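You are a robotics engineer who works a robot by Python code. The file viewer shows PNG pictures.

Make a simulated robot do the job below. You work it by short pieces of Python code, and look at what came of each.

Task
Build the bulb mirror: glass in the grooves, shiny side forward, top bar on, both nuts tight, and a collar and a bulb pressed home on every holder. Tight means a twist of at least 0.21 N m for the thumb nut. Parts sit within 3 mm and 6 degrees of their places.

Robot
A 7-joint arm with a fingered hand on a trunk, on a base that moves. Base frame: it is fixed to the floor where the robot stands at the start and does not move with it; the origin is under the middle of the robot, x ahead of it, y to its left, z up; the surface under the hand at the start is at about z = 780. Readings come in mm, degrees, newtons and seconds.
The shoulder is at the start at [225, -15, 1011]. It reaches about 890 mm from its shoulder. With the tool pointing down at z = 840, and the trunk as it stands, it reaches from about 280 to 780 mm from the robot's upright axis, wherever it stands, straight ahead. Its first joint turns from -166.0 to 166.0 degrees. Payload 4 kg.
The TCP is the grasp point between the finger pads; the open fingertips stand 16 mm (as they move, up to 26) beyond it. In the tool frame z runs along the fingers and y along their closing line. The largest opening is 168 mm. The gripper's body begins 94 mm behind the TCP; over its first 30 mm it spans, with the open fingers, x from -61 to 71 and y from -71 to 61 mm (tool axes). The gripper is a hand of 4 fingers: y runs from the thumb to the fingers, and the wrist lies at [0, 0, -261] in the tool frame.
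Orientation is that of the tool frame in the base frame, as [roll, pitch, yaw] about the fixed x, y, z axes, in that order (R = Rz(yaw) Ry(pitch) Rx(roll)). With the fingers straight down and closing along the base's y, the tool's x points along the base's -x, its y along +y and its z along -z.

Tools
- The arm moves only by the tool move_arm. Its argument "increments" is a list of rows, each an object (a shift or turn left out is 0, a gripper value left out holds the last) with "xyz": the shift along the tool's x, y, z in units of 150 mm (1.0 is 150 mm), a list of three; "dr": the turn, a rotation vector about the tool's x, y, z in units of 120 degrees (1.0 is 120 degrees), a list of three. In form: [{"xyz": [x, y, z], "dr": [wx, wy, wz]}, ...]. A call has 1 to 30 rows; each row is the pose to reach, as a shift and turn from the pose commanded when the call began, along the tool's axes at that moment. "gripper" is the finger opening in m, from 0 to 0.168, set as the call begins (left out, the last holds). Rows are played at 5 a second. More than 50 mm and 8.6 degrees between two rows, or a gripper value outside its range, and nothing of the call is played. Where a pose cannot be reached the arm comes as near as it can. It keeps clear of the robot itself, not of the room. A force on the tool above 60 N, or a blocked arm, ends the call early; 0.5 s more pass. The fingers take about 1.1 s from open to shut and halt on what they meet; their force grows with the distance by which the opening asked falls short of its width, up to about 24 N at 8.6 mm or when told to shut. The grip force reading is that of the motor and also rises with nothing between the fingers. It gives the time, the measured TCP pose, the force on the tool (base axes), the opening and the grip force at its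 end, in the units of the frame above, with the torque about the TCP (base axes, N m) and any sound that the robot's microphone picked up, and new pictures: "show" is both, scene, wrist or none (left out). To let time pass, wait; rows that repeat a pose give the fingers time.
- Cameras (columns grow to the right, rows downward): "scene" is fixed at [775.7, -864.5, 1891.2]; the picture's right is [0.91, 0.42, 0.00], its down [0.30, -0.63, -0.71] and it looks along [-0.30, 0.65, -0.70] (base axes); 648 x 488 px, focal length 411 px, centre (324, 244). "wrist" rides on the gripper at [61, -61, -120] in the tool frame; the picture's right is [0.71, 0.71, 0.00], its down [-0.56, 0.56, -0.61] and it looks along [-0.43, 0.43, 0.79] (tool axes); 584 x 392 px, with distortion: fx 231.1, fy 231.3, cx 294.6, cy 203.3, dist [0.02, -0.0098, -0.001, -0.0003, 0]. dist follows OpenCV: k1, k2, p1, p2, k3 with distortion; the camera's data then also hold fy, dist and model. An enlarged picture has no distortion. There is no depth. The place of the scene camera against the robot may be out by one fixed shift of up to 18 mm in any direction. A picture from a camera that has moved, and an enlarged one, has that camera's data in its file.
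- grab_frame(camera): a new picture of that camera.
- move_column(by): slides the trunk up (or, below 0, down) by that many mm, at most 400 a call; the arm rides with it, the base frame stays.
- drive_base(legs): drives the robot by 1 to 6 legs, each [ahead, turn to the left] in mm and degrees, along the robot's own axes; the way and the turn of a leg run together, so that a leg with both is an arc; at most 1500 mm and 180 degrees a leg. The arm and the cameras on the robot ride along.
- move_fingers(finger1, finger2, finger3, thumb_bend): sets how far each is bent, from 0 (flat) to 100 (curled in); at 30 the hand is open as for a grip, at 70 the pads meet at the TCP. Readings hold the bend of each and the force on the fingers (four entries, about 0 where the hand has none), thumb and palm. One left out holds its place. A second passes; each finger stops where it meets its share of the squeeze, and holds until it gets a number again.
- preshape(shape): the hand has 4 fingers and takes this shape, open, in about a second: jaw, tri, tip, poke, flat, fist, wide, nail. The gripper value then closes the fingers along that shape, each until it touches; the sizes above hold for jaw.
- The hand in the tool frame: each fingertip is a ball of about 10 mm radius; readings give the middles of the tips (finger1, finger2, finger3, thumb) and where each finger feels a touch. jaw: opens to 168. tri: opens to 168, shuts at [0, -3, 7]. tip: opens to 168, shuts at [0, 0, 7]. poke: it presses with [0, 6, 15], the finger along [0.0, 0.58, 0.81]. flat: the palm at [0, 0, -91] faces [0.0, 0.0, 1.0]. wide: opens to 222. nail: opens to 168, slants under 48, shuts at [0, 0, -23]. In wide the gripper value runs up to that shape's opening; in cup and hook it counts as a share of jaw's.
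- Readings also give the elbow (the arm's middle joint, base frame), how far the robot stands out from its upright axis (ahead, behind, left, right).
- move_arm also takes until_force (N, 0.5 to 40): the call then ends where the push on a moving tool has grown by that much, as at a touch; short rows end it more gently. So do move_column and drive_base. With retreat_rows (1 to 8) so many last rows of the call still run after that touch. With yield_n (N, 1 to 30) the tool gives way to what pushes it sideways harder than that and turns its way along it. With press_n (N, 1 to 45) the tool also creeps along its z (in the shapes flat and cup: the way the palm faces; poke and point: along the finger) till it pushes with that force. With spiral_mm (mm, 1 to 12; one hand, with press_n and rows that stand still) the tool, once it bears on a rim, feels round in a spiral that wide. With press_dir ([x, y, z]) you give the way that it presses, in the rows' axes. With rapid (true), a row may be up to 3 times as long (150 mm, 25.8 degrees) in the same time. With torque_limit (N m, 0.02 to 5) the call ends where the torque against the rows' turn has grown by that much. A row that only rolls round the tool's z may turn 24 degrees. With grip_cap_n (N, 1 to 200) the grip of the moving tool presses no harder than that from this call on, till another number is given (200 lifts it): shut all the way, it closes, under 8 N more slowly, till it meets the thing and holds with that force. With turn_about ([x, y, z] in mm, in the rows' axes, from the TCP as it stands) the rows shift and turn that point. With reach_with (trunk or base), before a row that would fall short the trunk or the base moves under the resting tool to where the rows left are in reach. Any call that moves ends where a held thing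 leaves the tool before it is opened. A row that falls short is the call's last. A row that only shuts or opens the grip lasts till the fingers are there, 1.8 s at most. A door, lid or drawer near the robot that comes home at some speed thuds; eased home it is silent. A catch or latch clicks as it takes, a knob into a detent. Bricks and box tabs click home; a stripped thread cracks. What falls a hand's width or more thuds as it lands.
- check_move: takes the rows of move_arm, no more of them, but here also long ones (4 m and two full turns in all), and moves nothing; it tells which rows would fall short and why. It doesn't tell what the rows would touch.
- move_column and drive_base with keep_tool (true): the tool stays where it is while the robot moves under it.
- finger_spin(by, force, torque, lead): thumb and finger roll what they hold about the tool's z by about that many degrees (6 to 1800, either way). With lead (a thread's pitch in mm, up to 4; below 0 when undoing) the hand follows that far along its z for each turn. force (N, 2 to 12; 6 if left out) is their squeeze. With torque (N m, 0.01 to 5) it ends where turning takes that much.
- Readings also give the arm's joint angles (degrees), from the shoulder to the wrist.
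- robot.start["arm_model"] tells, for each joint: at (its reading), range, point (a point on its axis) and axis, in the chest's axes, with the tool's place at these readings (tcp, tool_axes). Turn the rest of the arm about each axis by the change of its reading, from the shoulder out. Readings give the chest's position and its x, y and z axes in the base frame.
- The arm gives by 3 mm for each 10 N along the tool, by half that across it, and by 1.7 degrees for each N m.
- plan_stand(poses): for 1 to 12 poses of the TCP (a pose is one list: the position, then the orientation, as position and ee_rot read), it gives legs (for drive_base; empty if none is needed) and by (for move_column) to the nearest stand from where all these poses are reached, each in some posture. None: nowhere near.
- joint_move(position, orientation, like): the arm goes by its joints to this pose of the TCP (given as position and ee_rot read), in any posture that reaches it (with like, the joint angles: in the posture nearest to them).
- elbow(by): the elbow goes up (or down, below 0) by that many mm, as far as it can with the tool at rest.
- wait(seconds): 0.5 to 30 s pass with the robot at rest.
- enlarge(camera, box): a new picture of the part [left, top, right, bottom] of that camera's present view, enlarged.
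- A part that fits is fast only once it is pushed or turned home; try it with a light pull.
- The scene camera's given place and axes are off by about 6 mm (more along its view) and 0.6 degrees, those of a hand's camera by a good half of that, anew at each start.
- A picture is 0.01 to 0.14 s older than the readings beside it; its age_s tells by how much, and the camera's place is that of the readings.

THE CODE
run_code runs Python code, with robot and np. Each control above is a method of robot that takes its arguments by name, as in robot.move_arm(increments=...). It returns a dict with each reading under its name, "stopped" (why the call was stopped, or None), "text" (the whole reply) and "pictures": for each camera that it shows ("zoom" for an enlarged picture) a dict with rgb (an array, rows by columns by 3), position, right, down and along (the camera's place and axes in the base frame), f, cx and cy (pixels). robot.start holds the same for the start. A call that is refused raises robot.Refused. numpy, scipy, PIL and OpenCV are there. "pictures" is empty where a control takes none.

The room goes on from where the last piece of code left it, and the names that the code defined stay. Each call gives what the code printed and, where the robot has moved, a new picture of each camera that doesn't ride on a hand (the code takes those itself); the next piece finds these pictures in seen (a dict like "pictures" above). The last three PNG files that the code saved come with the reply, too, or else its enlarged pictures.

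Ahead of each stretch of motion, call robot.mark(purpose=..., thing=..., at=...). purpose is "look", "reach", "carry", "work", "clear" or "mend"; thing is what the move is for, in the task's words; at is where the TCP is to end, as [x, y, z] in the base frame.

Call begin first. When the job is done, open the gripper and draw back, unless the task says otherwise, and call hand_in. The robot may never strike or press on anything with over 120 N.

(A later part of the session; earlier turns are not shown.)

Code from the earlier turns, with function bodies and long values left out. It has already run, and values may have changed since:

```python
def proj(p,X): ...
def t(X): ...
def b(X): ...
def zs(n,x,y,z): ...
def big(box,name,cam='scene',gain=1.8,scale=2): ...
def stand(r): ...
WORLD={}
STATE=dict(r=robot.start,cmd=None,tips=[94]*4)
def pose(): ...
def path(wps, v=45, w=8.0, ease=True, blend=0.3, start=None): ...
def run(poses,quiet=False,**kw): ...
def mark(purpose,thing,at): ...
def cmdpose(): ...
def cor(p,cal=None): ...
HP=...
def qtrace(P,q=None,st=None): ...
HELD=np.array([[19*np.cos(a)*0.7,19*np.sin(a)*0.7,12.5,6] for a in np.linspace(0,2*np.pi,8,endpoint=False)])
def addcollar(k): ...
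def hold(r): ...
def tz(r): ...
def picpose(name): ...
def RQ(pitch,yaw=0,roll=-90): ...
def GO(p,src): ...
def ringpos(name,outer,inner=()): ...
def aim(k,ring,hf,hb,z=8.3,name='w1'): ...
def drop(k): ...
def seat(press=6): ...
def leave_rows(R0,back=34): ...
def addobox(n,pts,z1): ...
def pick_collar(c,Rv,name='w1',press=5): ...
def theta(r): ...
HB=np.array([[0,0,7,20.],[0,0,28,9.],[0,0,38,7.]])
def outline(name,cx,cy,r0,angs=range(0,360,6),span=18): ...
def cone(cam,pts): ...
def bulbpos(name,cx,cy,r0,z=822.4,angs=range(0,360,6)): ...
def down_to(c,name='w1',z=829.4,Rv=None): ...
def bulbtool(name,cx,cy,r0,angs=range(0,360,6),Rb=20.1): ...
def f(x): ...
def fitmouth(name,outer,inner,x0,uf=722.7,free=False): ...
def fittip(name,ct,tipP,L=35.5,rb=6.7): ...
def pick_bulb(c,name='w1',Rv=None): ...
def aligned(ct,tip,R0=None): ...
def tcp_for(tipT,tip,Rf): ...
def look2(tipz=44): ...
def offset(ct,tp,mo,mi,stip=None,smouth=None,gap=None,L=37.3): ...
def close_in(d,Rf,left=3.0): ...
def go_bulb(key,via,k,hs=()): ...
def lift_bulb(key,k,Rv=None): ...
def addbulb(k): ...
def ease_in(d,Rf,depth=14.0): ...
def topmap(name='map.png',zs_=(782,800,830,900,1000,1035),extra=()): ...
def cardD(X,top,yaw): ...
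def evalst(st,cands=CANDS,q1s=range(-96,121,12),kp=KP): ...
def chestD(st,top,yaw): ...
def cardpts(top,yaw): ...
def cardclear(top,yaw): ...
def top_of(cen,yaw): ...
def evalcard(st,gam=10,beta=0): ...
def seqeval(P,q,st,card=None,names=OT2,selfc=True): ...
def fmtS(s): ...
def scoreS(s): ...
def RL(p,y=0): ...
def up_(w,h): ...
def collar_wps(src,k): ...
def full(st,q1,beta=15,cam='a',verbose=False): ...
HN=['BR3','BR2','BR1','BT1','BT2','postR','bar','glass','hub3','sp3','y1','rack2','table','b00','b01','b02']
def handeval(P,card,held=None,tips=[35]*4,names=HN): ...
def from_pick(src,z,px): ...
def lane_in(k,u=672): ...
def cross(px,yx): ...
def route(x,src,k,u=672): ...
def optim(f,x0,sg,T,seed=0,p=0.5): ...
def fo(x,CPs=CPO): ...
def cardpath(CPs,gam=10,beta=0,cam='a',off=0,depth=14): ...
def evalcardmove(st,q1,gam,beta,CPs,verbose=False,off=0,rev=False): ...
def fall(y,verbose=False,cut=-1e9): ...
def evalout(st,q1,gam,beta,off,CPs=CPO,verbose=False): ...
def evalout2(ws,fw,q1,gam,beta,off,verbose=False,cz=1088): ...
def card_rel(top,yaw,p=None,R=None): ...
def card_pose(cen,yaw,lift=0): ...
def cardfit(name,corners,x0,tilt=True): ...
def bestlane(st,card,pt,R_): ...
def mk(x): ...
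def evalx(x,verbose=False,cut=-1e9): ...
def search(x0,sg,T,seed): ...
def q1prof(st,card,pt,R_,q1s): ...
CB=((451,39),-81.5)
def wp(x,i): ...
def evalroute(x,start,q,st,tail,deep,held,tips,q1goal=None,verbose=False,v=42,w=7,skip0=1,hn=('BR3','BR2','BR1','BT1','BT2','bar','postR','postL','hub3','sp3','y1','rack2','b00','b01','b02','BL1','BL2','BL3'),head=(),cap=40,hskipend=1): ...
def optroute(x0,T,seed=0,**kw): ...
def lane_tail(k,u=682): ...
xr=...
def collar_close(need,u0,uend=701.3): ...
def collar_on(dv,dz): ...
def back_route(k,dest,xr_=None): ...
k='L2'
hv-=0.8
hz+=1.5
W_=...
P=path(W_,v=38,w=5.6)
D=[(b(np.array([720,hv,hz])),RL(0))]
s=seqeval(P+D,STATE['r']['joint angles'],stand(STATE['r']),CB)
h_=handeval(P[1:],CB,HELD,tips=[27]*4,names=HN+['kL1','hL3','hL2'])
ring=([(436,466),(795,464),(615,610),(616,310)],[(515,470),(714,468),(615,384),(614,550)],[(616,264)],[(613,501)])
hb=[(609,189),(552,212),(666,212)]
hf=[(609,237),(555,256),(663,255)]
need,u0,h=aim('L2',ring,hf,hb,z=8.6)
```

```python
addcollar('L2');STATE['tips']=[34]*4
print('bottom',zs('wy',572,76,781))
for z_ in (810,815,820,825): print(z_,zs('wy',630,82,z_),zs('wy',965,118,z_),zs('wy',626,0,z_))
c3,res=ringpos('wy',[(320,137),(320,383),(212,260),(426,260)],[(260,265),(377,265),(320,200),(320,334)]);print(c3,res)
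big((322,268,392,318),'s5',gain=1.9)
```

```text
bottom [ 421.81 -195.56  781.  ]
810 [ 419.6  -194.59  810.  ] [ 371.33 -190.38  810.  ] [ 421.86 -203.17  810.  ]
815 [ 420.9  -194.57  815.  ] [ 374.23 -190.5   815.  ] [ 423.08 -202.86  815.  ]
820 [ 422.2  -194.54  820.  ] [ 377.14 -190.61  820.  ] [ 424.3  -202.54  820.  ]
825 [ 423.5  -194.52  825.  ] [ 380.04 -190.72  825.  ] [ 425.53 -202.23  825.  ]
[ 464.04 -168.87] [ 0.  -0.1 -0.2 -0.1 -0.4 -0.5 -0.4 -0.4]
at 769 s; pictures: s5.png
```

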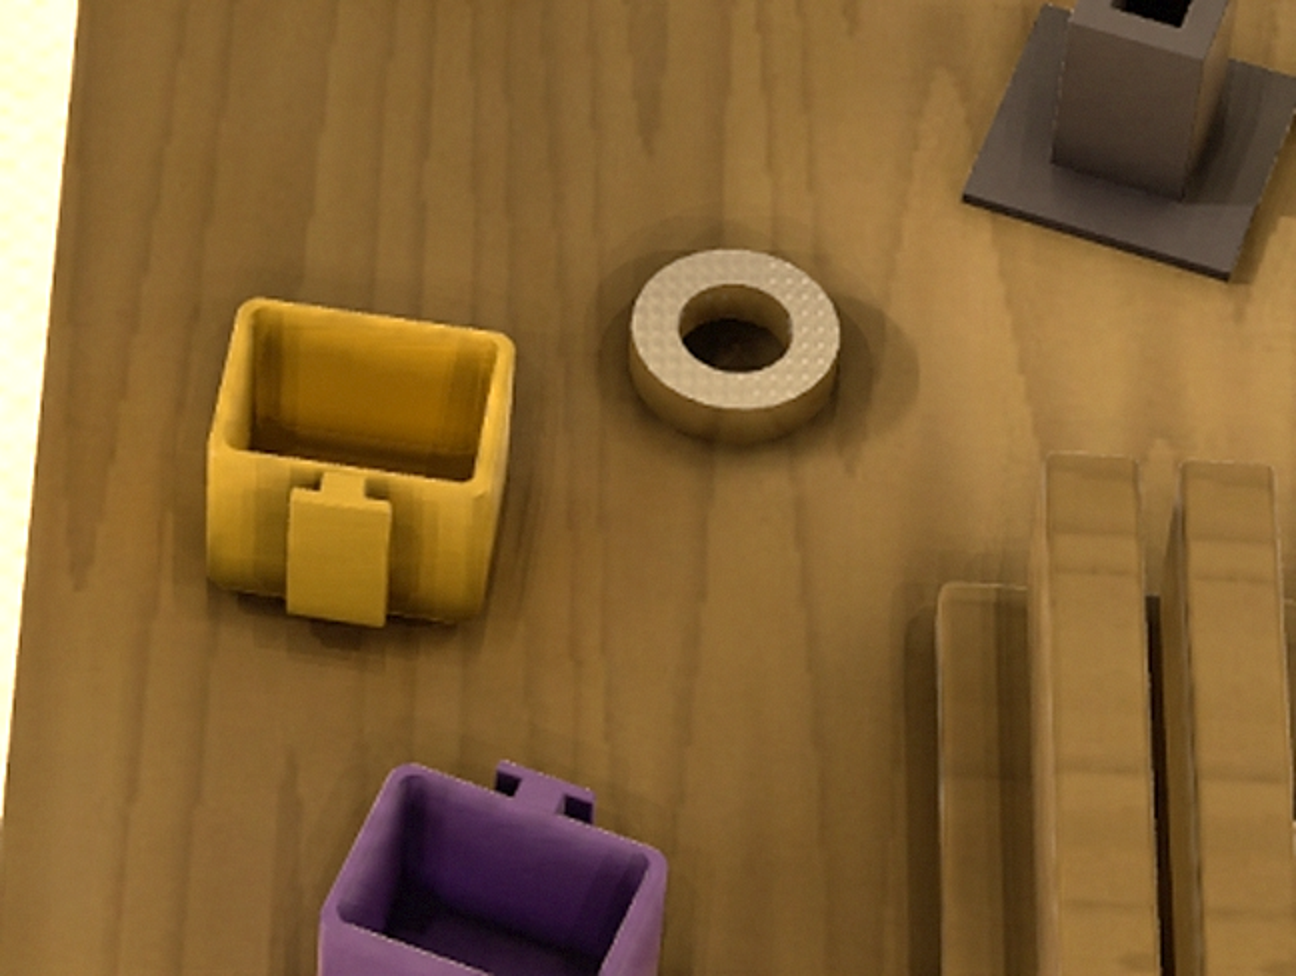

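```python
import inspect
names=[k for k,v in globals().items() if callable(v) and getattr(v,'__module__',None) in (None,'__main__',__name__) and not k.startswith('_')]
out=[]
for k in names:
    try:
        out.append(k+str(inspect.signature(globals()[k])))
    except Exception as e:
        pass
print('; '.join(out))
print(STATE.keys())
print([w['name'] if isinstance(w,dict) else w[0] for w in WORLD] if isinstance(WORLD,list) else WORLD.keys())
```

```text
s, free, goal, st); gcorner(code, W, H, Tk); fit_glass(obs, p, R, Rnom, W=210, H=257); RH(roll); gfn(x); gpr(x); ffn(x); cfn(x); rebuild_frame(); chest_clear(st); jpath(qs, st=None, v=45, w=8.0, jv=12, q0=None); qfor(pt, R, q1, st=None, j5=0, j6=50, j7=None); trace(PP, q=None, st=None, every=2); gpose(pos, Q=None); self_clear(q, st, tips); simself(poses, tips=None, q=None, st=None); RP(pitch, roll=90); Rx(a); reloc(pic, obs, st=(0.7, 0.7, 0.7, 0.12, 0.12, 0.12), verbose=True); withcal(pic, dx); f(x); jmove(pt, R, like); jsim(qT, tips=None, held=None, n=13, q0=None, st=None, skip=(), verbose=True); barpts(x); bfn(x); bpr(x); bpose(pos, Q); relposes(poses); rows(lst); mv(lst, **kw); rollrows(A, dz=0, lead=[8, 24], step=23); stroke(A=320, dz=0.4, cap=6, tl=0.12, back=None); tri2(a, pa, b_, pb); azim(); absroll(c, A, z0, z1, lead=20, step=23); stroke2(c, zb, zg, A=320, cap=7, tl=0.13, back=None); wdef(n); rollpath(wps, a0, a1, v=48); overlay(name, curves, out, gain=1.6); gripR(axis, s, alpha, e); a_t(alpha, e); tipsX2(e, r, ru=22); sdir(phi); placepose(k, kind, alpha, phi, e, back=0); handwrist(p, R, tips); cl_place(k, kind, alpha, phi, e); batch_clear(SS, skip=(), only=None); HS(tips); HW(p, R, tips, notips=True); placepose2(k, kind, alpha, phi, e, back=0, c=0); bulbtips(e, c); search(x0, sg, T, seed); setcard(top, yaw=0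); armS(q, st); postures(pt, R, st, tips, skip=(), q1s=range(-120, 141, 10), j7=True, askip=()); aik(p, R, st, q1, sg=1); armcl(q, st, only=None); lane(k, st, us=(665, 719), q1s=range(-130, 131, 10), only=('card', 'gusR', 'gusL', 'table', 'y1', 'p1', 'sp3', 'hub3', 'rack2')); pickm(pt, st); rz(a); cardgrip(top, yaw, gam, beta, cam, depth=16, lift=0); gm(pt, R, st); x2pose(c, psi, alpha, e, h=12.5, zt=780.3); leanR(az, psi, alpha); qtrace(P, q=None, st=None); tipTCP(R, tip, W); jchk(qs, st=None, tips=None, held=None, skip=(), n=15, askip=(), hskip=(), show_=False); presspose(c, psi, alpha, inn=12.0, h=10.3); fitring(name, pts_top, pts_bot, c0, z=790.3, r=19.1); edgepose(c, psi, alpha, az, r=26, h=11.2); edge(a); camtool(name, ps=None); ring3(c, a, r, n=240); pdist(curve, pts); fitheld(cam, outer, inner, back, x0=(0, 0, 8, 0, 0), inback=()); sd_cap(X, a, c, r); addcap(n, a, c, r); setstool(c=(598, 596), az0=60, rf=205, rt=110, zs_=(415, 458), rs=152, rung=((130, 130), (220, 220))); useworld(names=None); RE_(el, azz, roll=0); allS(q, st, tips); dmin(S, skip=()); optpath(Q0, st, tips, fix=(0, -1), want=32, sub=3, wsm=0.25, nfev=30, skip=(), q1=None); report(Q, st, tips, skip=()); base_self(q, st, tips); Rcam(el, azz, camdir); line(a, c, n=12); stoolcurves(c=(598, 596), az0=60, rf=205, rt=110, z0=415, z1=458, rs=152, zr=150); lp_(x, i, z); pj(n, X); Rz_(el, azz, roll); evalpose(x, pt_fn, tips, skip=('floor',), q1=None); ptf(R); dense(Q, st, step=14); wp(x, i); floorcurves(); pick2(pt, st); snap(name); shift(a, c); fitholder(name, front, base, sides=(), x0=None, uf=None, rh=9.75, L=15.2, inner=()); bulge(qs, st); midsearch(qa, qc, st, tips, n=250, seed=0, want=45, held=None, skip=(), sig=(20, 20, 20, 20, 20, 25, 0), init=None); addcollar(k); hold(r); tz(r); fitcollar(name, outer=(),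 inner=(), back=(), inback=(), z=8.0); fithold(name, front, base, x0, uf=722.7); picpose(name); slide_on(dv, dz, R0, u0=None, uend=723, guard=2.5); seat_release(R0f, w=0.048, back=40, up=8, pitch=4, press=6); lane2(k, st, us=(660, 690, 719), yaw=0, q1s=range(-98, 40, 8)); RQ(pitch, yaw=0, roll=-90); carry_wps(src, k, upre=682, zl=None, yaw=0); cyc(st, q, seq, verbose=False); GO(p, src); ringpos(name, outer, inner=()); pick_collar(c, Rv, name='w1', press=5); bestpath(cands, extra=(), skip=(), hskip=(), held=None, tips=None, v=45, w=8); aim(k, ring, hf, hb, z=8.3, name='w1'); seat(press=6); leave_rows(R0, back=34); addobox(n, pts, z1); theta(r); outline(name, cx, cy, r0, angs=range(0, 360, 6), span=18); cone(cam, pts); bulbpos(name, cx, cy, r0, z=822.4, angs=range(0, 360, 6)); down_to(c, name='w1', z=829.4, Rv=None); bulbtool(name, cx, cy, r0, angs=range(0, 360, 6), Rb=20.1); fitmouth(name, outer, inner, x0, uf=722.7, free=False); fittip(name, ct, tipP, L=35.5, rb=6.7); addbulb(k); pick_bulb(c, name='w1', Rv=None); aligned(ct, tip, R0=None); tcp_for(tipT, tip, Rf); look2(tipz=44); offset(ct, tp, mo, mi, stip=None, smouth=None, gap=None, L=37.3); close_in(d, Rf, left=3.0); ease_in(d, Rf, depth=14.0); go_bulb(key, via, k, hs=()); lift_bulb(key, k, Rv=None); topmap(name='map.png', zs_=(782, 800, 830, 900, 1000, 1035), extra=()); cardD(X, top, yaw); evalst(st, cands=[((450, 35), -90), ((450, 60), -90), ((450, 145), 90), ((450, 165), 90)], q1s=range(-96, 121, 12), kp={'L1a': ((660, 304.3, 878), array([[-0.26,  0.26,  0.93],
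       [ 0.66, -0.66,  0.37],
       [ 0.71,  0.71,  0.  ]])), 'L1b': ((719, 304.3, 878), array([[-0.26,  0.26,  0.93],
       [ 0.66, -0.66,  0.37],
       [ 0.71,  0.71,  0.  ]])), 'L3a': ((660, 304.3, 1038), array([[-0.26,  0.26,  0.93],
       [ 0.66, -0.66,  0.37],
       [ 0.71,  0.71,  0.  ]])), 'L3b': ((719, 304.3, 1038), array([[-0.26,  0.26,  0.93],
       [ 0.66, -0.66,  0.37],
       [ 0.71,  0.71,  0.  ]])), 'c1': ((383.4, -69, 798), array([[-0.4 , -0.92,  0.  ],
       [-0.92,  0.4 ,  0.  ],
       [-0.  , -0.  , -1.  ]])), 'c3': ((462.6, -167.5, 798), array([[-0.4 , -0.92,  0.  ],
       [-0.92,  0.4 ,  0.  ],
       [-0.  , -0.  , -1.  ]])), 'b00': ((724.9, -104, 829), array([[-0.4 , -0.92,  0.  ],
       [-0.92,  0.4 ,  0.  ],
       [-0.  , -0.  , -1.  ]])), 'b02': ((724.4, -224, 829), array([[-0.4 , -0.92,  0.  ],
       [-0.92,  0.4 ,  0.  ],
       [-0.  , -0.  , -1.  ]]))}); chestD(st, top, yaw); cardpts(top, yaw); cardclear(top, yaw); top_of(cen, yaw); evalcard(st, gam=10, beta=0); seqeval(P, q, st, card=None, names=['table', 'y1', 'p1', 'sp3', 'hub3', 'rack2', 'postR', 'postL', 'BR3', 'BT1', 'BT2', 'bar'], selfc=True); fmtS(s); scoreS(s); RL(p, y=0); cardpath(CPs, gam=10, beta=0, cam='a', off=0, depth=14); up_(w, h); collar_wps(src, k); full(st, q1, beta=15, cam='a', verbose=False); handeval(P, card, held=None, tips=[35, 35, 35, 35], names=['BR3', 'BR2', 'BR1', 'BT1', 'BT2', 'postR', 'bar', 'glass', 'hub3', 'sp3', 'y1', 'rack2', 'table', 'b00', 'b01', 'b02']); lane_in(k, u=672); cross(px, yx); from_pick(src, z, px); mk(x); lane_tail(k, u=682); route(x, src, k, u=672); evalx(x, verbose=False, cut=-1000000000.0); evalcardmove(st, q1, gam, beta, CPs, verbose=False, off=0, rev=False); optim(f, x0, sg, T, seed=0, p=0.5); fo(x, CPs=[((494.5, 329), 1.7),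 ((470, 285), -8), ((448, 245), -25), ((438, 215), -45), ((435, 185), -65), ((435, 150), -82), ((435, 108), -90)]); fall(y, verbose=False, cut=-1000000000.0); evalout(st, q1, gam, beta, off, CPs=[((494.5, 329), 1.7), ((470, 285), -8), ((448, 245), -25), ((438, 215), -45), ((435, 185), -65), ((435, 150), -82), ((435, 108), -90)], verbose=False); evalout2(ws, fw, q1, gam, beta, off, verbose=False, cz=1088); card_rel(top, yaw, p=None, R=None); card_pose(cen, yaw, lift=0); cardfit(name, corners, x0, tilt=True); bestlane(st, card, pt, R_); q1prof(st, card, pt, R_, q1s); evalroute(x, start, q, st, tail, deep, held, tips, q1goal=None, verbose=False, v=42, w=7, skip0=1, hn=('BR3', 'BR2', 'BR1', 'BT1', 'BT2', 'bar', 'postR', 'postL', 'hub3', 'sp3', 'y1', 'rack2', 'b00', 'b01', 'b02', 'BL1', 'BL2', 'BL3'), head=(), cap=40, hskipend=1); optroute(x0, T, seed=0, **kw); collar_close(need, u0, uend=701.3); collar_on(dv, dz); back_route(k, dest, xr_=None)
dict_keys(['r', 'cmd', 'tips', 'card'])
dict_keys(['table', 'wall', 'card', 'fbase', 'postR', 'postL', 'studR', 'studL', 'hR1', 'hR2', 'hR3', 'hL1', 'hL2', 'hL3', 'rack', 'rack2', 'tray', 'b00', 'b01', 'b02', 'y1', 'p1', 'p2', 'y2', 't1', 't2', 'k1', 'y3', 'k2', 'p3', 't3', 'pink', 'hub1', 'hub2', 'hub3', 'sp1', 'sp2', 'sp3', 'sp1b', 'sp2b', 'sp3b', 'ball', 'marble', 'pole', 'c3', 'gusR', 'gusL', 'cbase', 'glass', 'bar', 'hT1', 'hT2', 'nutR', 'nutL', 'tabL', 'tabR', 'kT2', 'kT1', 'kR3', 'kR1', 'BT2', 'kR2', 'BT1', 'BR3', 'BR2', 'BR1', 'kL1', 'kL2'])
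at 769 s; pictures: none, as the robot has not moved
```

```python
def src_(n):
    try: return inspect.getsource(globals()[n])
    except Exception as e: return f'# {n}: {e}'
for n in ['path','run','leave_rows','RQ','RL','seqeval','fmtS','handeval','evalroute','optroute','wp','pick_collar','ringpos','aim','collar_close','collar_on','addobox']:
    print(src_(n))
```

```text
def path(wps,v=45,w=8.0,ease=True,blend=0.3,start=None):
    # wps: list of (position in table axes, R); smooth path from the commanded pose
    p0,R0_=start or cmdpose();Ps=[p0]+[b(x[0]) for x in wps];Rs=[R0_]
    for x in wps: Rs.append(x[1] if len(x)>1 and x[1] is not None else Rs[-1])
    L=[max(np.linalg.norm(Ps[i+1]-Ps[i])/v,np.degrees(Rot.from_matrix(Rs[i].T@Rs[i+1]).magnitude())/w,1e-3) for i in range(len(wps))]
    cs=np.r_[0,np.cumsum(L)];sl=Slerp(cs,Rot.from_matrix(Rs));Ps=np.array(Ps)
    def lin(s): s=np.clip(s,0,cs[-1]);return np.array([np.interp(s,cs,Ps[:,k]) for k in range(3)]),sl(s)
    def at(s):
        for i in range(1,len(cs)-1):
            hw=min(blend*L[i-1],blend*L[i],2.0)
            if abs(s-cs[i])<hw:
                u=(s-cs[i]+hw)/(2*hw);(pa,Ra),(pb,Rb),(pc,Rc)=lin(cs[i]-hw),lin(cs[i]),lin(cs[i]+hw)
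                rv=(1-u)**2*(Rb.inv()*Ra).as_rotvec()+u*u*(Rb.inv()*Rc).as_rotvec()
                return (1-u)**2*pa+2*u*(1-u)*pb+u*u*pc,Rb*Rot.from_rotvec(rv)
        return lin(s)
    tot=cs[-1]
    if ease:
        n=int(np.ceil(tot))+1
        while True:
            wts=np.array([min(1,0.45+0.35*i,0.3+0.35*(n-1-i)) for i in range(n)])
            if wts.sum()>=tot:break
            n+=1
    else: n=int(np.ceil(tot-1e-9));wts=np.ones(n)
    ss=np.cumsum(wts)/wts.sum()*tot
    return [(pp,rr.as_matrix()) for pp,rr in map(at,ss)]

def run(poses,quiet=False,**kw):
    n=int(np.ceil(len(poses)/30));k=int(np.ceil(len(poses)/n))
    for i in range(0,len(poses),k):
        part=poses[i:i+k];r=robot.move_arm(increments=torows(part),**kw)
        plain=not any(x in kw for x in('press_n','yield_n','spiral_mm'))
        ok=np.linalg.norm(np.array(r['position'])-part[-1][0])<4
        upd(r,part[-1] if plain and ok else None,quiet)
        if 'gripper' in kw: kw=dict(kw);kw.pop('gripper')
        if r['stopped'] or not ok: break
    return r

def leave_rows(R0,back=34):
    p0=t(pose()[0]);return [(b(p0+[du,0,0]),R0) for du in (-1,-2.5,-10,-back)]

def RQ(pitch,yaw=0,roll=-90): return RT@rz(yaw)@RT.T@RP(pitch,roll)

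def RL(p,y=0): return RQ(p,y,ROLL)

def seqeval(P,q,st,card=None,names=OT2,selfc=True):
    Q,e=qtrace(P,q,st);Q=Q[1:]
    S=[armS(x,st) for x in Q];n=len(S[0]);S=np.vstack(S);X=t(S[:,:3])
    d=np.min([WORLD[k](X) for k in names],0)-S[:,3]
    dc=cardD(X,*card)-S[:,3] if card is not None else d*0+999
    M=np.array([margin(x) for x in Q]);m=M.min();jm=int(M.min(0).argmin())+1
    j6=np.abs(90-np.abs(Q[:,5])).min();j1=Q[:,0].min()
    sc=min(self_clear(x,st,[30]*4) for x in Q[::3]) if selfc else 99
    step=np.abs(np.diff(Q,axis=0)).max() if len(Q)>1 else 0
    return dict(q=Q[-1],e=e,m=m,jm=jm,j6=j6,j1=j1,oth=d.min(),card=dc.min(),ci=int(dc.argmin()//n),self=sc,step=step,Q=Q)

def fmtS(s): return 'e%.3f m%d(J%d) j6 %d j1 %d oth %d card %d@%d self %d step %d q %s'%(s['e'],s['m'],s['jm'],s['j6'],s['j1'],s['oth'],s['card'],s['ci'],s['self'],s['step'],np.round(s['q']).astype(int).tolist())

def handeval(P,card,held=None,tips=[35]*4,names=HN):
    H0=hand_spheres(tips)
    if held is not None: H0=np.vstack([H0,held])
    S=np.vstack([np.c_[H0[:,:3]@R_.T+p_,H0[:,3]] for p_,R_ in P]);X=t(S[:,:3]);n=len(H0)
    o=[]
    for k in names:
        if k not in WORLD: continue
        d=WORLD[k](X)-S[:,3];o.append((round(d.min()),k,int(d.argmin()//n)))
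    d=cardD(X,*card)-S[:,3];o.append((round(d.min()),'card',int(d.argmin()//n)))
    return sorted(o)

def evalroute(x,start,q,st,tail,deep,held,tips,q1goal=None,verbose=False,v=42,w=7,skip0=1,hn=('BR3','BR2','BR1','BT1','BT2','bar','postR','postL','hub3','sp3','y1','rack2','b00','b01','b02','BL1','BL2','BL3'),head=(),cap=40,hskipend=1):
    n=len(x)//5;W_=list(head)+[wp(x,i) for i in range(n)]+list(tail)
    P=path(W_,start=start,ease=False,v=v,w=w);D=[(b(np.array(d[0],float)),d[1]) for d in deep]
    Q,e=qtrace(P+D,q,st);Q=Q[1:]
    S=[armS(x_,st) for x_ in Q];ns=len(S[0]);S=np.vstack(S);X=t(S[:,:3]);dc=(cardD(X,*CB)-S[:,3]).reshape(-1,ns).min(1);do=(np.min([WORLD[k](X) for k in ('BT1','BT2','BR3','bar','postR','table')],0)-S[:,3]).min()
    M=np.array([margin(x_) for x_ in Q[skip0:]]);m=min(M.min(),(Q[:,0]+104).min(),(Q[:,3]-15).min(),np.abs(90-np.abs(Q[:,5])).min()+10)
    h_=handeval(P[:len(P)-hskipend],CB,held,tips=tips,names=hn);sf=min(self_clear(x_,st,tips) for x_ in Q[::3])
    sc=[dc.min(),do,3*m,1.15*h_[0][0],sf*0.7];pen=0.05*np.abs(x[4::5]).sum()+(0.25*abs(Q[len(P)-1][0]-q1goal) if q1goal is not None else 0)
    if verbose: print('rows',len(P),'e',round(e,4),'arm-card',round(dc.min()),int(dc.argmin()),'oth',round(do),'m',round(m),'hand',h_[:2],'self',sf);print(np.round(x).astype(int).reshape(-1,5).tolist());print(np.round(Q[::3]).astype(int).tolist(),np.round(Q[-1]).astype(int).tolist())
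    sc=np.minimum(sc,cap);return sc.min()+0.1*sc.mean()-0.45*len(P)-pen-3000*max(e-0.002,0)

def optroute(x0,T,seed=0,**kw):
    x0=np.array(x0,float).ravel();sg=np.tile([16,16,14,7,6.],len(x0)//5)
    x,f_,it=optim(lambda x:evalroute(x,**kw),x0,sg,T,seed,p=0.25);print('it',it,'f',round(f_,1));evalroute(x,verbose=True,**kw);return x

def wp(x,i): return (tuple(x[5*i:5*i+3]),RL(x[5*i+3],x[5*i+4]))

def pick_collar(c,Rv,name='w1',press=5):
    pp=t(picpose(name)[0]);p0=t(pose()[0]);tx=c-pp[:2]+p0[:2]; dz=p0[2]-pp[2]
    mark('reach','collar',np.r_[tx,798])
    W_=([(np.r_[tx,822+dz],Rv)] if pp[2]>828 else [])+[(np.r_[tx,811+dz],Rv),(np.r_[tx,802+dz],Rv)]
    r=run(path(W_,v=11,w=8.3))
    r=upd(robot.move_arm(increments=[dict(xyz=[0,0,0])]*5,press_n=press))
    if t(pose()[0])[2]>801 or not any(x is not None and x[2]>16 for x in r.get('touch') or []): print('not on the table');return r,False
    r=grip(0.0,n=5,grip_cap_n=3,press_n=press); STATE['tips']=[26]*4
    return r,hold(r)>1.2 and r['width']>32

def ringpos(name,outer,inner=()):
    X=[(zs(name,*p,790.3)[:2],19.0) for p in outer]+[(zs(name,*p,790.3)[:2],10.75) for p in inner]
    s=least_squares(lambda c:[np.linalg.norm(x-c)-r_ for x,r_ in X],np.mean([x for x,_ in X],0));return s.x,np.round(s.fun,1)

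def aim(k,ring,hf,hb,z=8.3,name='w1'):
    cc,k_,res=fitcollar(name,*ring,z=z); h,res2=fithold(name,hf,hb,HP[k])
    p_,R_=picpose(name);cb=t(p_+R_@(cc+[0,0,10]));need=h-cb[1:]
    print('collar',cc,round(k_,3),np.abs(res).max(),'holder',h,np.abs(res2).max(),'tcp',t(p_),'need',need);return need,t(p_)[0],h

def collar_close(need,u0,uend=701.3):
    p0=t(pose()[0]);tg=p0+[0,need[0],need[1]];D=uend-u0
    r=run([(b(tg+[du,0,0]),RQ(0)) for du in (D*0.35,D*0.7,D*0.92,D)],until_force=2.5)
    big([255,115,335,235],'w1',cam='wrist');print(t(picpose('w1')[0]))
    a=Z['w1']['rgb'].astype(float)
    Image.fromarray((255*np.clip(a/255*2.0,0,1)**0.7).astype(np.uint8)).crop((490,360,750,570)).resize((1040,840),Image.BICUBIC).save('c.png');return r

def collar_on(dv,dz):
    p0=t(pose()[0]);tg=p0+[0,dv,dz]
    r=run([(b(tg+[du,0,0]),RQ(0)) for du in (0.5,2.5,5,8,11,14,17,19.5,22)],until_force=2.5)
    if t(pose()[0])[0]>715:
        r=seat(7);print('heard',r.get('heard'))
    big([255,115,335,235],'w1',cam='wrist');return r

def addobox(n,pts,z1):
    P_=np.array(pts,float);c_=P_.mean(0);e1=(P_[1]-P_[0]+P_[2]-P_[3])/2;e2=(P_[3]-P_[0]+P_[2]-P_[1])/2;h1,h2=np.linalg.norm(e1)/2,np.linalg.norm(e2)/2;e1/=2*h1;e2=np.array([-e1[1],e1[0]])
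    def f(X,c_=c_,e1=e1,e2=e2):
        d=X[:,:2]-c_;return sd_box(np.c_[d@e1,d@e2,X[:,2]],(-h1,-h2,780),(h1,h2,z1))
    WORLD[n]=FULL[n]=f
at 769 s; pictures: none, as the robot has not moved
```

```python
xy=proj(cor(seen['scene']),b((440,-190,800)));print(xy)
big([int(xy[0])-40,int(xy[1])-30,int(xy[0])+40,int(xy[1])+30],'s6',gain=1.6)
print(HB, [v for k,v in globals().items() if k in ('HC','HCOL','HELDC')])
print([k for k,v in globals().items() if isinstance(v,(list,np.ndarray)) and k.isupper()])
```

```text
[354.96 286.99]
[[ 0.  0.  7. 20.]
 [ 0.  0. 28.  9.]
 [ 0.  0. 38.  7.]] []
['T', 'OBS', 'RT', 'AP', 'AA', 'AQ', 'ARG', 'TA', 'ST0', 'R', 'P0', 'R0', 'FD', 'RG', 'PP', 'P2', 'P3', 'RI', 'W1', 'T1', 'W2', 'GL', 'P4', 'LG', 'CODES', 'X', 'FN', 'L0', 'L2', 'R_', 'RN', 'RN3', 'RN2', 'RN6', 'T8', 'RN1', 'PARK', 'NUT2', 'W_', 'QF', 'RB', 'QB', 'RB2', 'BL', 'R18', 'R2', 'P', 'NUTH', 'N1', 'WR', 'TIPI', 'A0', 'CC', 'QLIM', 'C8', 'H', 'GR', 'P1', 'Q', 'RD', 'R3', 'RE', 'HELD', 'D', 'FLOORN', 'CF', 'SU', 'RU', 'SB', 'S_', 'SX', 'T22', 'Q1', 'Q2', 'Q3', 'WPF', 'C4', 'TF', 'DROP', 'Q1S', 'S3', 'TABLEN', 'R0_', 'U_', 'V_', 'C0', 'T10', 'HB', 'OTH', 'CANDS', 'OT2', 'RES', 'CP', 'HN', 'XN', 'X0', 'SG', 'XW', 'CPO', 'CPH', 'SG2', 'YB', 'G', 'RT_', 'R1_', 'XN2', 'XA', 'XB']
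at 769 s; pictures: s6.png
```

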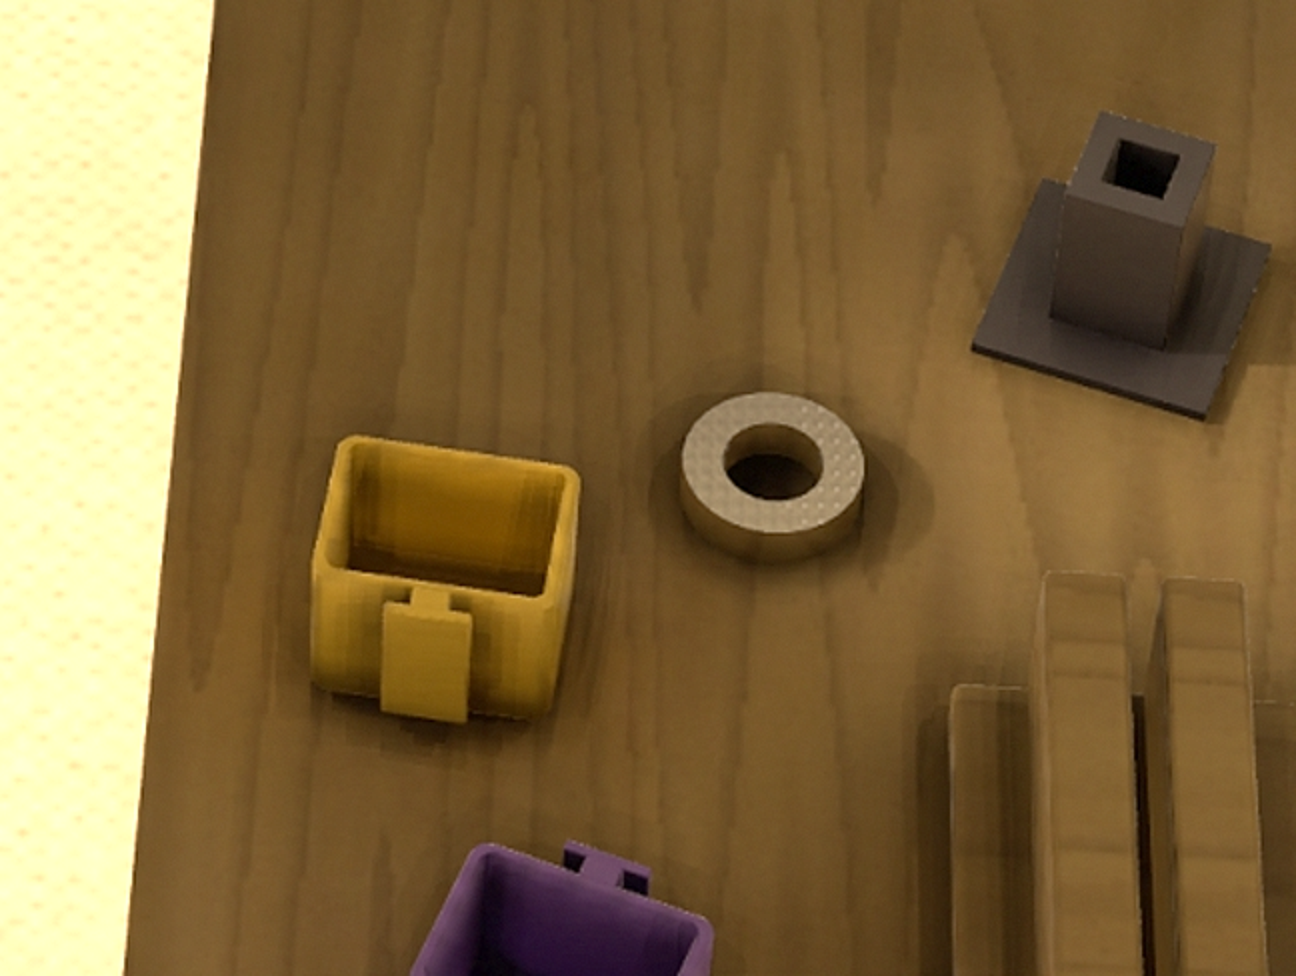

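```python
for z in (810,815,820,825):
    print(z,[np.round(zs('s6',*p,z)[:2],1).tolist() for p in [(338,432),(583,465),(560,606),(308,567)]])
print([np.round(zs('s6',*p,780.3)[:2],1).tolist() for p in [(308,692),(553,718)]], zs('s6',773,462,790.3))
addobox('y1',[zs('s6',*p,818)[:2] for p in [(338,432),(583,465),(560,606),(308,567)]],820)
c3=np.array([464.0,-168.9])
HCOL=np.array([[14*np.cos(a),14*np.sin(a),13,6] for a in np.arange(8)*np.pi/4])
for yaw in range(-45,61,15):
    P=[(b(np.r_[c3,z]),RQ(90,yaw)) for z in (840,820,798)]
    print(yaw,handeval(P,CB,None,tips=[34]*4,names=['y1','p1','rack2','rack','sp3','sp3b'])[:4])
```

```text
810 [[372.2, -183.4], [422.9, -188.9], [419.2, -226.0], [368.0, -219.3]]
815 [[372.4, -187.6], [422.8, -193.0], [419.1, -230.0], [368.1, -223.4]]
820 [[372.5, -191.8], [422.7, -197.2], [419.0, -234.0], [368.3, -227.4]]
825 [[372.6, -196.0], [422.6, -201.4], [418.9, -238.0], [368.5, -231.5]]
[[368.8, -228.0], [419.0, -231.3]] [ 462.86 -168.94  790.3 ]
-45 [(14, 'y1', 2), (28, 'rack', 2), (29, 'sp3b', 2), (33, 'sp3', 2)]
-30 [(1, 'y1', 2), (19, 'sp3', 2), (20, 'rack', 2), (22, 'rack2', 2)]
-15 [(-7, 'y1', 2), (8, 'rack2', 2), (10, 'sp3', 2), (16, 'rack', 2)]
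0 [(-6, 'y1', 2), (2, 'rack2', 2), (9, 'sp3', 2), (17, 'sp3b', 2)]
15 [(5, 'y1', 2), (13, 'rack2', 2), (15, 'sp3', 2), (20, 'sp3b', 2)]
30 [(19, 'y1', 2), (26, 'sp3b', 2), (28, 'rack2', 2), (28, 'sp3', 2)]
45 [(14, 'y1', 2), (28, 'rack', 2), (29, 'sp3b', 2), (33, 'sp3', 2)]
60 [(1, 'y1', 2), (19, 'sp3', 2), (20, 'rack', 2), (22, 'rack2', 2)]
at 769 s; pictures: none, as the robot has not moved
```

```python
st=stand(STATE['r']);q0=np.array(STATE['r']['joint angles'],float)
lv=leave_rows(RQ(0))[:3]
q_lv=qtrace(lv,q0,st)[0][-1]
hv,hz=303.7,959.5
head=[((680,hv,hz),RL(0)),((636,302,hz+40),RL(2))]
for yw in (33,-50):
    tail=[((c3[0],c3[1],868),RQ(90,yw)),((c3[0],c3[1],838),RQ(90,yw))]
    deep=[((c3[0],c3[1],798),RQ(90,yw))]
    x0=[[596,250,1044,19,-10],[582,96,1113,41,0],[552,-36,1103,57,yw*0.3],[495,-140,960,85,yw*0.8]]
    print(evalroute(np.array(x0,float).ravel(),start=lv[-1],q=q_lv,st=st,tail=tail,deep=deep,held=None,tips=[34]*4,verbose=True,head=head,hn=('BR3','BR2','BR1','BT1','BT2','bar','postR','postL','hub3','sp3','y1','rack2')))
```

```text
rows 20 e 0.1771 arm-card 33 15 oth 135 m 0 hand [(34, 'card', 8), (51, 'postL', 0)] self 149
[[596, 250, 1044, 19, -10], [582, 96, 1113, 41, 0], [552, -36, 1103, 57, 10], [495, -140, 960, 85, 26]]
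[[-60, 43, 72, 67, 61, -28, -94], [-69, 49, 48, 84, 58, -9, -99], [-68, 62, 19, 102, 37, 6, -115], [-56, 78, -2, 109, 6, 29, -133], [-40, 91, -4, 109, -20, 48, -147], [-34, 90, 8, 109, -12, 55, -171], [-82, 135, 52, 59, -13, 71, -172]] [-85, 135, 61, 60, -8, 62, -172]
-533.5044398845316
rows 21 e 0.0002 arm-card 31 21 oth 135 m 23 hand [(34, 'card', 8), (50, 'postL', 0)] self 142
[[596, 250, 1044, 19, -10], [582, 96, 1113, 41, 0], [552, -36, 1103, 57, -15], [495, -140, 960, 85, -40]]
[[-60, 43, 72, 66, 61, -28, -94], [-69, 49, 49, 84, 58, -10, -99], [-69, 62, 20, 101, 38, 6, -114], [-58, 74, 1, 106, 16, 29, -128], [-50, 80, 0, 104, 13, 47, -127], [-42, 85, 6, 107, 7, 53, -119], [-36, 90, 17, 111, 1, 50, -113], [-34, 92, 33, 115, 0, 32, -111]] [-34, 92, 33, 115, 0, 32, -111]
22.50575173644134
at 769 s; pictures: none, as the robot has not moved
```

```python
YW=-55
tail=[((c3[0],c3[1],868),RQ(90,YW)),((c3[0],c3[1],838),RQ(90,YW))]
deep=[((c3[0],c3[1],798),RQ(90,YW))]
x0=[[596,250,1044,19,-10],[582,96,1113,41,0],[552,-36,1103,57,-15],[495,-140,960,85,-42]]
kw=dict(start=lv[-1],q=q_lv,st=st,tail=tail,deep=deep,held=None,tips=[34]*4,head=head,hn=('BR3','BR2','BR1','BT1','BT2','bar','postR','postL','hub3','sp3','y1','rack2'))
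xc3=optroute(x0,25,**kw)
```

```text
it 173 f 31.3
rows 24 e 0.0002 arm-card 40 24 oth 135 m 18 hand [(45, 'card', 16), (50, 'postL', 0)] self 65
[[590, 265, 1054, 5, -9], [524, 72, 1183, 24, 0], [475, -48, 1139, 52, -4], [557, -93, 973, 77, -25]]
[[-60, 43, 72, 67, 61, -28, -94], [-73, 51, 51, 83, 66, -15, -95], [-78, 67, 19, 110, 48, -12, -107], [-73, 82, -10, 120, 22, 8, -127], [-62, 97, -18, 117, 1, 37, -135], [-53, 93, -3, 110, 2, 46, -131], [-43, 85, 17, 101, 5, 50, -121], [-40, 92, 21, 109, 1, 46, -109], [-37, 96, 35, 112, 0, 33, -105]] [-37, 96, 35, 112, 0, 33, -105]
at 769 s; pictures: none, as the robot has not moved
```

```python
x0=np.array([[596,250,1044,19,-10],[582,96,1113,41,0],[548,-40,1103,57,-14],[500,-135,965,84,-42]],float).ravel()
print(evalroute(x0,verbose=True,**kw))
W_=head+[wp(x0,i) for i in range(4)]+tail
P=path(W_,start=lv[-1],v=42,w=7)
s=seqeval(lv+P,q0,st,CB);print(fmtS(s)); h_=handeval(P,CB,None,[34]*4);print(h_[:3])
if s['e']<0.002 and s['card']>24 and h_[0][0]>20:
    mark('clear','collar',(680,hv,hz))
    r=run(lv+P[:2],gripper=0.048,quiet=True)
    print(r['stopped'],r.get('heard'))
    if not r['stopped']:
        mark('reach','collar',(c3[0],c3[1],798))
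        r=run(P[2:]+[P[-1]])
        big([220,90,380,250],'w1',cam='wrist');print(t(picpose('w1')[0]))
```

```text
rows 22 e 0.0002 arm-card 32 22 oth 134 m 23 hand [(34, 'card', 10), (50, 'postL', 0)] self 141
[[596, 250, 1044, 19, -10], [582, 96, 1113, 41, 0], [548, -40, 1103, 57, -14], [500, -135, 965, 84, -42]]
[[-60, 42, 72, 66, 61, -28, -94], [-69, 49, 49, 83, 58, -11, -99], [-69, 61, 22, 100, 40, 5, -113], [-59, 74, 2, 106, 17, 27, -128], [-51, 81, -1, 105, 13, 45, -129], [-44, 84, 4, 106, 9, 52, -120], [-37, 87, 14, 108, 4, 53, -111], [-34, 93, 27, 115, 0, 38, -106]] [-34, 92, 33, 115, 0, 32, -106]
22.3362665192104
e0.000 m23(J5) j6 35 j1 -69 oth 125 card 32@25 self 145 step 10 q [-34, 93, 27, 115, 0, 38, -106]
[(26, 'y1', 22), (34, 'card', 9), (41, 'rack2', 22)]
None None
t=776.0 stop: None | tcp [ 463.89 -168.33  836.2 ] z [-0.002, -0.001, -1.0] y [0.172, 0.985, -0.002] | F [ 0.08 -0.35  0.2 ] T [0.02, -0.01, -0.01] | w 49.3 gf 0.1 [0.1, 0.1, 0.0, 0.0, 0.1, 0.1] | q [-34, 92, 27, 115, 0, 38, -106] cz 1082.6
    joints allow a turn about the tool's z of : [270.0, -60.0]
    stops so far : 1
[ 463.76 -169.67  836.57]
at 776 s; pictures: scene, w1.png
```

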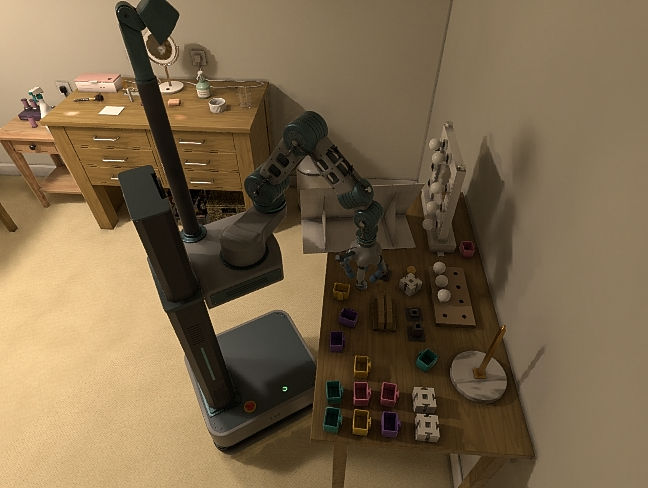

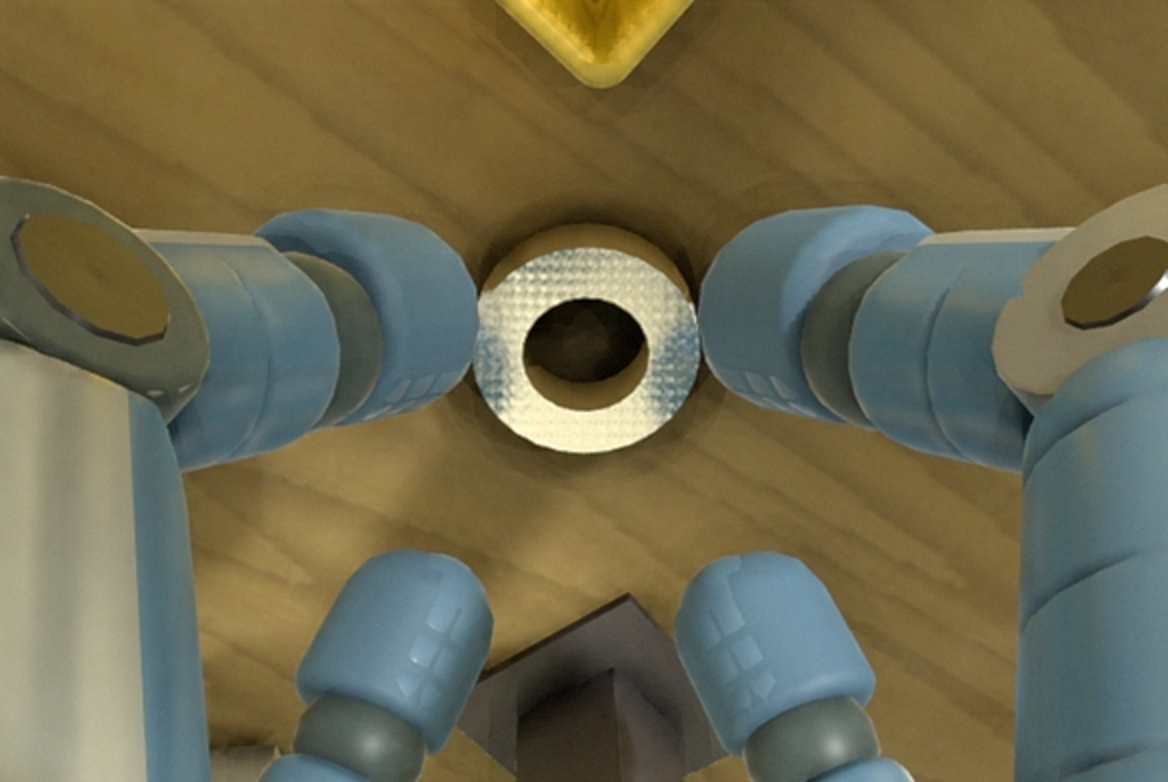

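```python
c,res=ringpos('w1',[(585,247),(585,453),(474,350),(699,350),(507,421),(666,421),(507,277),(666,276)],[(586,298),(586,411),(524,354),(649,354)]);print(c,res)
Rv=RQ(90,YW)
if np.abs(res).max()<0.8 and np.linalg.norm(c-c3)<3:
    r,ok=pick_collar(c,Rv);print(ok)
    if ok:
        p0=t(pose()[0]);mark('carry','collar',(719,304,1039))
        r=run([(b(p0+[0,0,dz]),Rv) for dz in (3,9,16)])
        print('theta',theta(r),'tz',tz(r),'hold',hold(r))
        big([255,115,335,235],'w2',cam='wrist')
```

```text
[ 463.05 -168.41] [-0.1  0.1 -0.3 -0.4 -0.5 -0.3 -0.1 -0.2 -0.4 -0.2 -0.4 -0.4]
t=777.4 stop: None | tcp [ 462.73 -166.9   802.6 ] z [-0.002, -0.001, -1.0] y [0.17, 0.985, -0.002] | F [ 0.36 -0.46  0.1 ] T [-0.0, -0.01, 0.04] | w 49.3 gf 0.0 [0.1, 0.0, 0.1, 0.0, 0.0, 0.0] | q [-34, 92, 32, 116, 0, 32, -106] cz 1082.6
    joints allow a turn about the tool's z of : [270.0, -60.0]
    stops so far : 1
t=778.6 stop: None | tcp [ 464.07 -167.86  797.6 ] z [-0.0, -0.002, -1.0] y [0.17, 0.985, -0.002] | F [-0.56  0.76  5.7 ] T [0.1, -0.01, 0.02] | w 49.6 gf 0.1 [1.2, 2.8, 1.6, 0.1, 0.1, 0.0] | q [-34, 92, 33, 116, 0, 31, -106] cz 1082.7
    mean force : [-0.12, -0.36, 0.88]
    touch : [[35.0, 0.8, 18.1], [-0.3, 34.9, 17.8], [-35.6, -0.1, 17.6], None]
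    joints allow a turn about the tool's z of : [270.0, -60.0]
    stops so far : 1
t=780.6 stop: None | tcp [ 464.59 -167.64  797.6 ] z [-0.002, -0.001, -1.0] y [0.17, 0.985, -0.002] | F [-0.08  0.89  4.6 ] T [0.06, -0.0, -0.02] | w 34.6 gf 3.4 [4.4, 3.6, 4.4, 0.0, 2.0, 0.1] | q [-34, 92, 33, 116, 0, 31, -106] cz 1082.6
    mean force : [-0.44, 0.51, 4.72]
    touch : [[23.1, 0.7, 12.1], [0.3, 21.6, 11.1], [-21.9, 0.0, 12.3], [-0.2, -18.0, 8.2]]
    joints allow a turn about the tool's z of : [270.0, -60.0]
    stops so far : 1
    fingertips [[26.3, -0.3, 7.0], [0.4, 26.6, 5.6], [-26.0, 0.1, 7.7], [-0.1, -25.7, 5.8]]
True
t=781.6 stop: None | tcp [ 464.56 -169.35  814.  ] z [-0.0, -0.002, -1.0] y [0.179, 0.984, -0.002] | F [0.74 0.25 1.  ] T [0.02, 0.01, 0.04] | w 34.6 gf 3.3 [2.3, 2.3, 2.6, 0.0, 1.9, 0.0] | q [-33, 92, 30, 116, 0, 34, -105] cz 1082.6
    touch : [[18.8, -0.1, 7.4], [0.5, 18.9, 8.3], [-18.0, -0.1, 7.1], [0.6, -18.2, 8.0]]
    joints allow a turn about the tool's z of : [270.0, -60.0]
    stops so far : 1
theta 6.0 tz 7.7 hold 1.9
at 782 s; pictures: scene, w2.png
```

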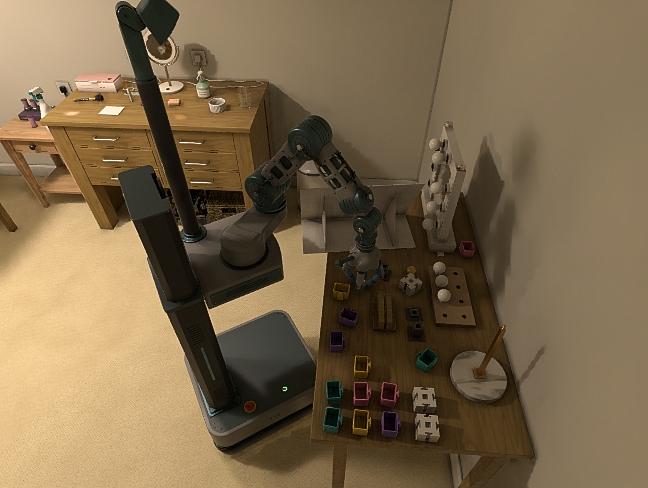

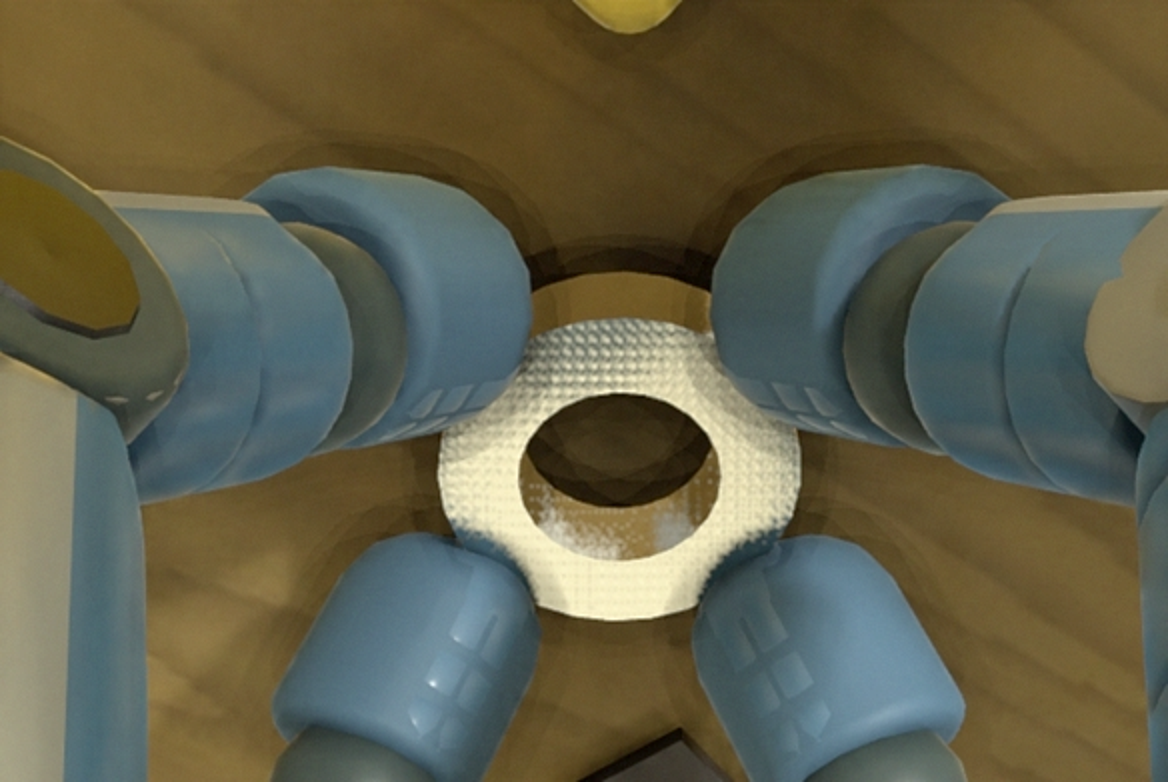

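```python
drop('c3')
st=stand(STATE['r']);q0=np.array(STATE['r']['joint angles'],float)
hv,hz=304.0,1039.0
head=[((c3[0]+2,c3[1]+2,872),RQ(89,YW+3))]
tail=[((640,hv-4,hz+18),RL(1)),((668,hv,hz),RL(0)),((684,hv,hz),RL(0))]
deep=[((719,hv,hz),RL(0))]
x0=np.array([[540,-110,975,62,-28],[600,-25,1106,34,-6],[612,100,1134,16,0],[620,235,1076,4,0]],float).ravel()
kw=dict(start=cmdpose(),q=q0,st=st,tail=tail,deep=deep,held=HCOL,tips=[26]*4,head=head,v=38,w=5.6,hn=('BR3','BR2','BR1','BT1','BT2','bar','postR','hub3','sp3','y1','rack2'),hskipend=2)
print(evalroute(x0,verbose=True,**kw))
```

```text
rows 25 e 0.0001 arm-card 31 0 oth 144 m 26 hand [(34, 'y1', 0), (38, 'card', 12)] self 147
[[540, -110, 975, 62, -28], [600, -25, 1106, 34, -6], [612, 100, 1134, 16, 0], [620, 235, 1076, 4, 0]]
[[-34, 92, 24, 116, 0, 40, -107], [-40, 90, 15, 116, 5, 38, -112], [-47, 88, 10, 116, 10, 32, -118], [-52, 87, 4, 117, 11, 23, -123], [-55, 87, 0, 117, 9, 13, -129], [-62, 82, 2, 118, 14, -3, -127], [-69, 71, 17, 113, 33, -22, -114], [-72, 58, 42, 94, 54, -27, -99], [-60, 44, 61, 69, 56, -26, -102]] [-54, 40, 64, 63, 53, -25, -106]
21.753873853804738
at 782 s; pictures: none, as the robot has not moved
```

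```python
W_=head+[wp(x0,i) for i in range(4)]+tail
P=path(W_,v=38,w=5.6)
s=seqeval(P,q0,st,CB);print(fmtS(s)); h_=handeval(P,CB,HCOL,[26]*4);print(h_[:3])
if s['e']<0.002 and s['card']>24 and h_[0][0]>18:
    r=run(P+[P[-1]])
    print('theta',theta(r),'tz',tz(r),'hold',hold(r))
    big([255,115,335,235],'w1',cam='wrist');print(t(picpose('w1')[0]))
```

```text
e0.000 m25(J5) j6 48 j1 -71 oth 170 card 30@0 self 140 step 9 q [-60, 44, 61, 69, 56, -25, -102]
[(26, 'y1', 0), (31, 'table', 0), (37, 'BT2', 26)]
t=787.4 stop: None | tcp [ 681.43  304.55 1038.3 ] z [1.0, -0.001, 0.001] y [0.002, 0.712, -0.702] | F [-0.15  0.17 -0.8 ] T [-0.02, -0.03, -0.01] | w 34.5 gf 3.2 [2.1, 2.0, 2.1, 0.0, 2.3, 0.1] | q [-60, 44, 62, 69, 57, -26, -101] cz 1083.7
    touch : [[19.1, 0.3, 7.6], [0.3, 17.7, 8.6], [-18.2, -0.2, 7.8], [0.4, -18.3, 7.3]]
    joints allow a turn about the tool's z of : [300.0, -80.0]
    stops so far : 1
theta 11.8 tz 7.82 hold 2.0
[ 680.96  304.16 1039.94]
at 787 s; pictures: scene, w1.png
```

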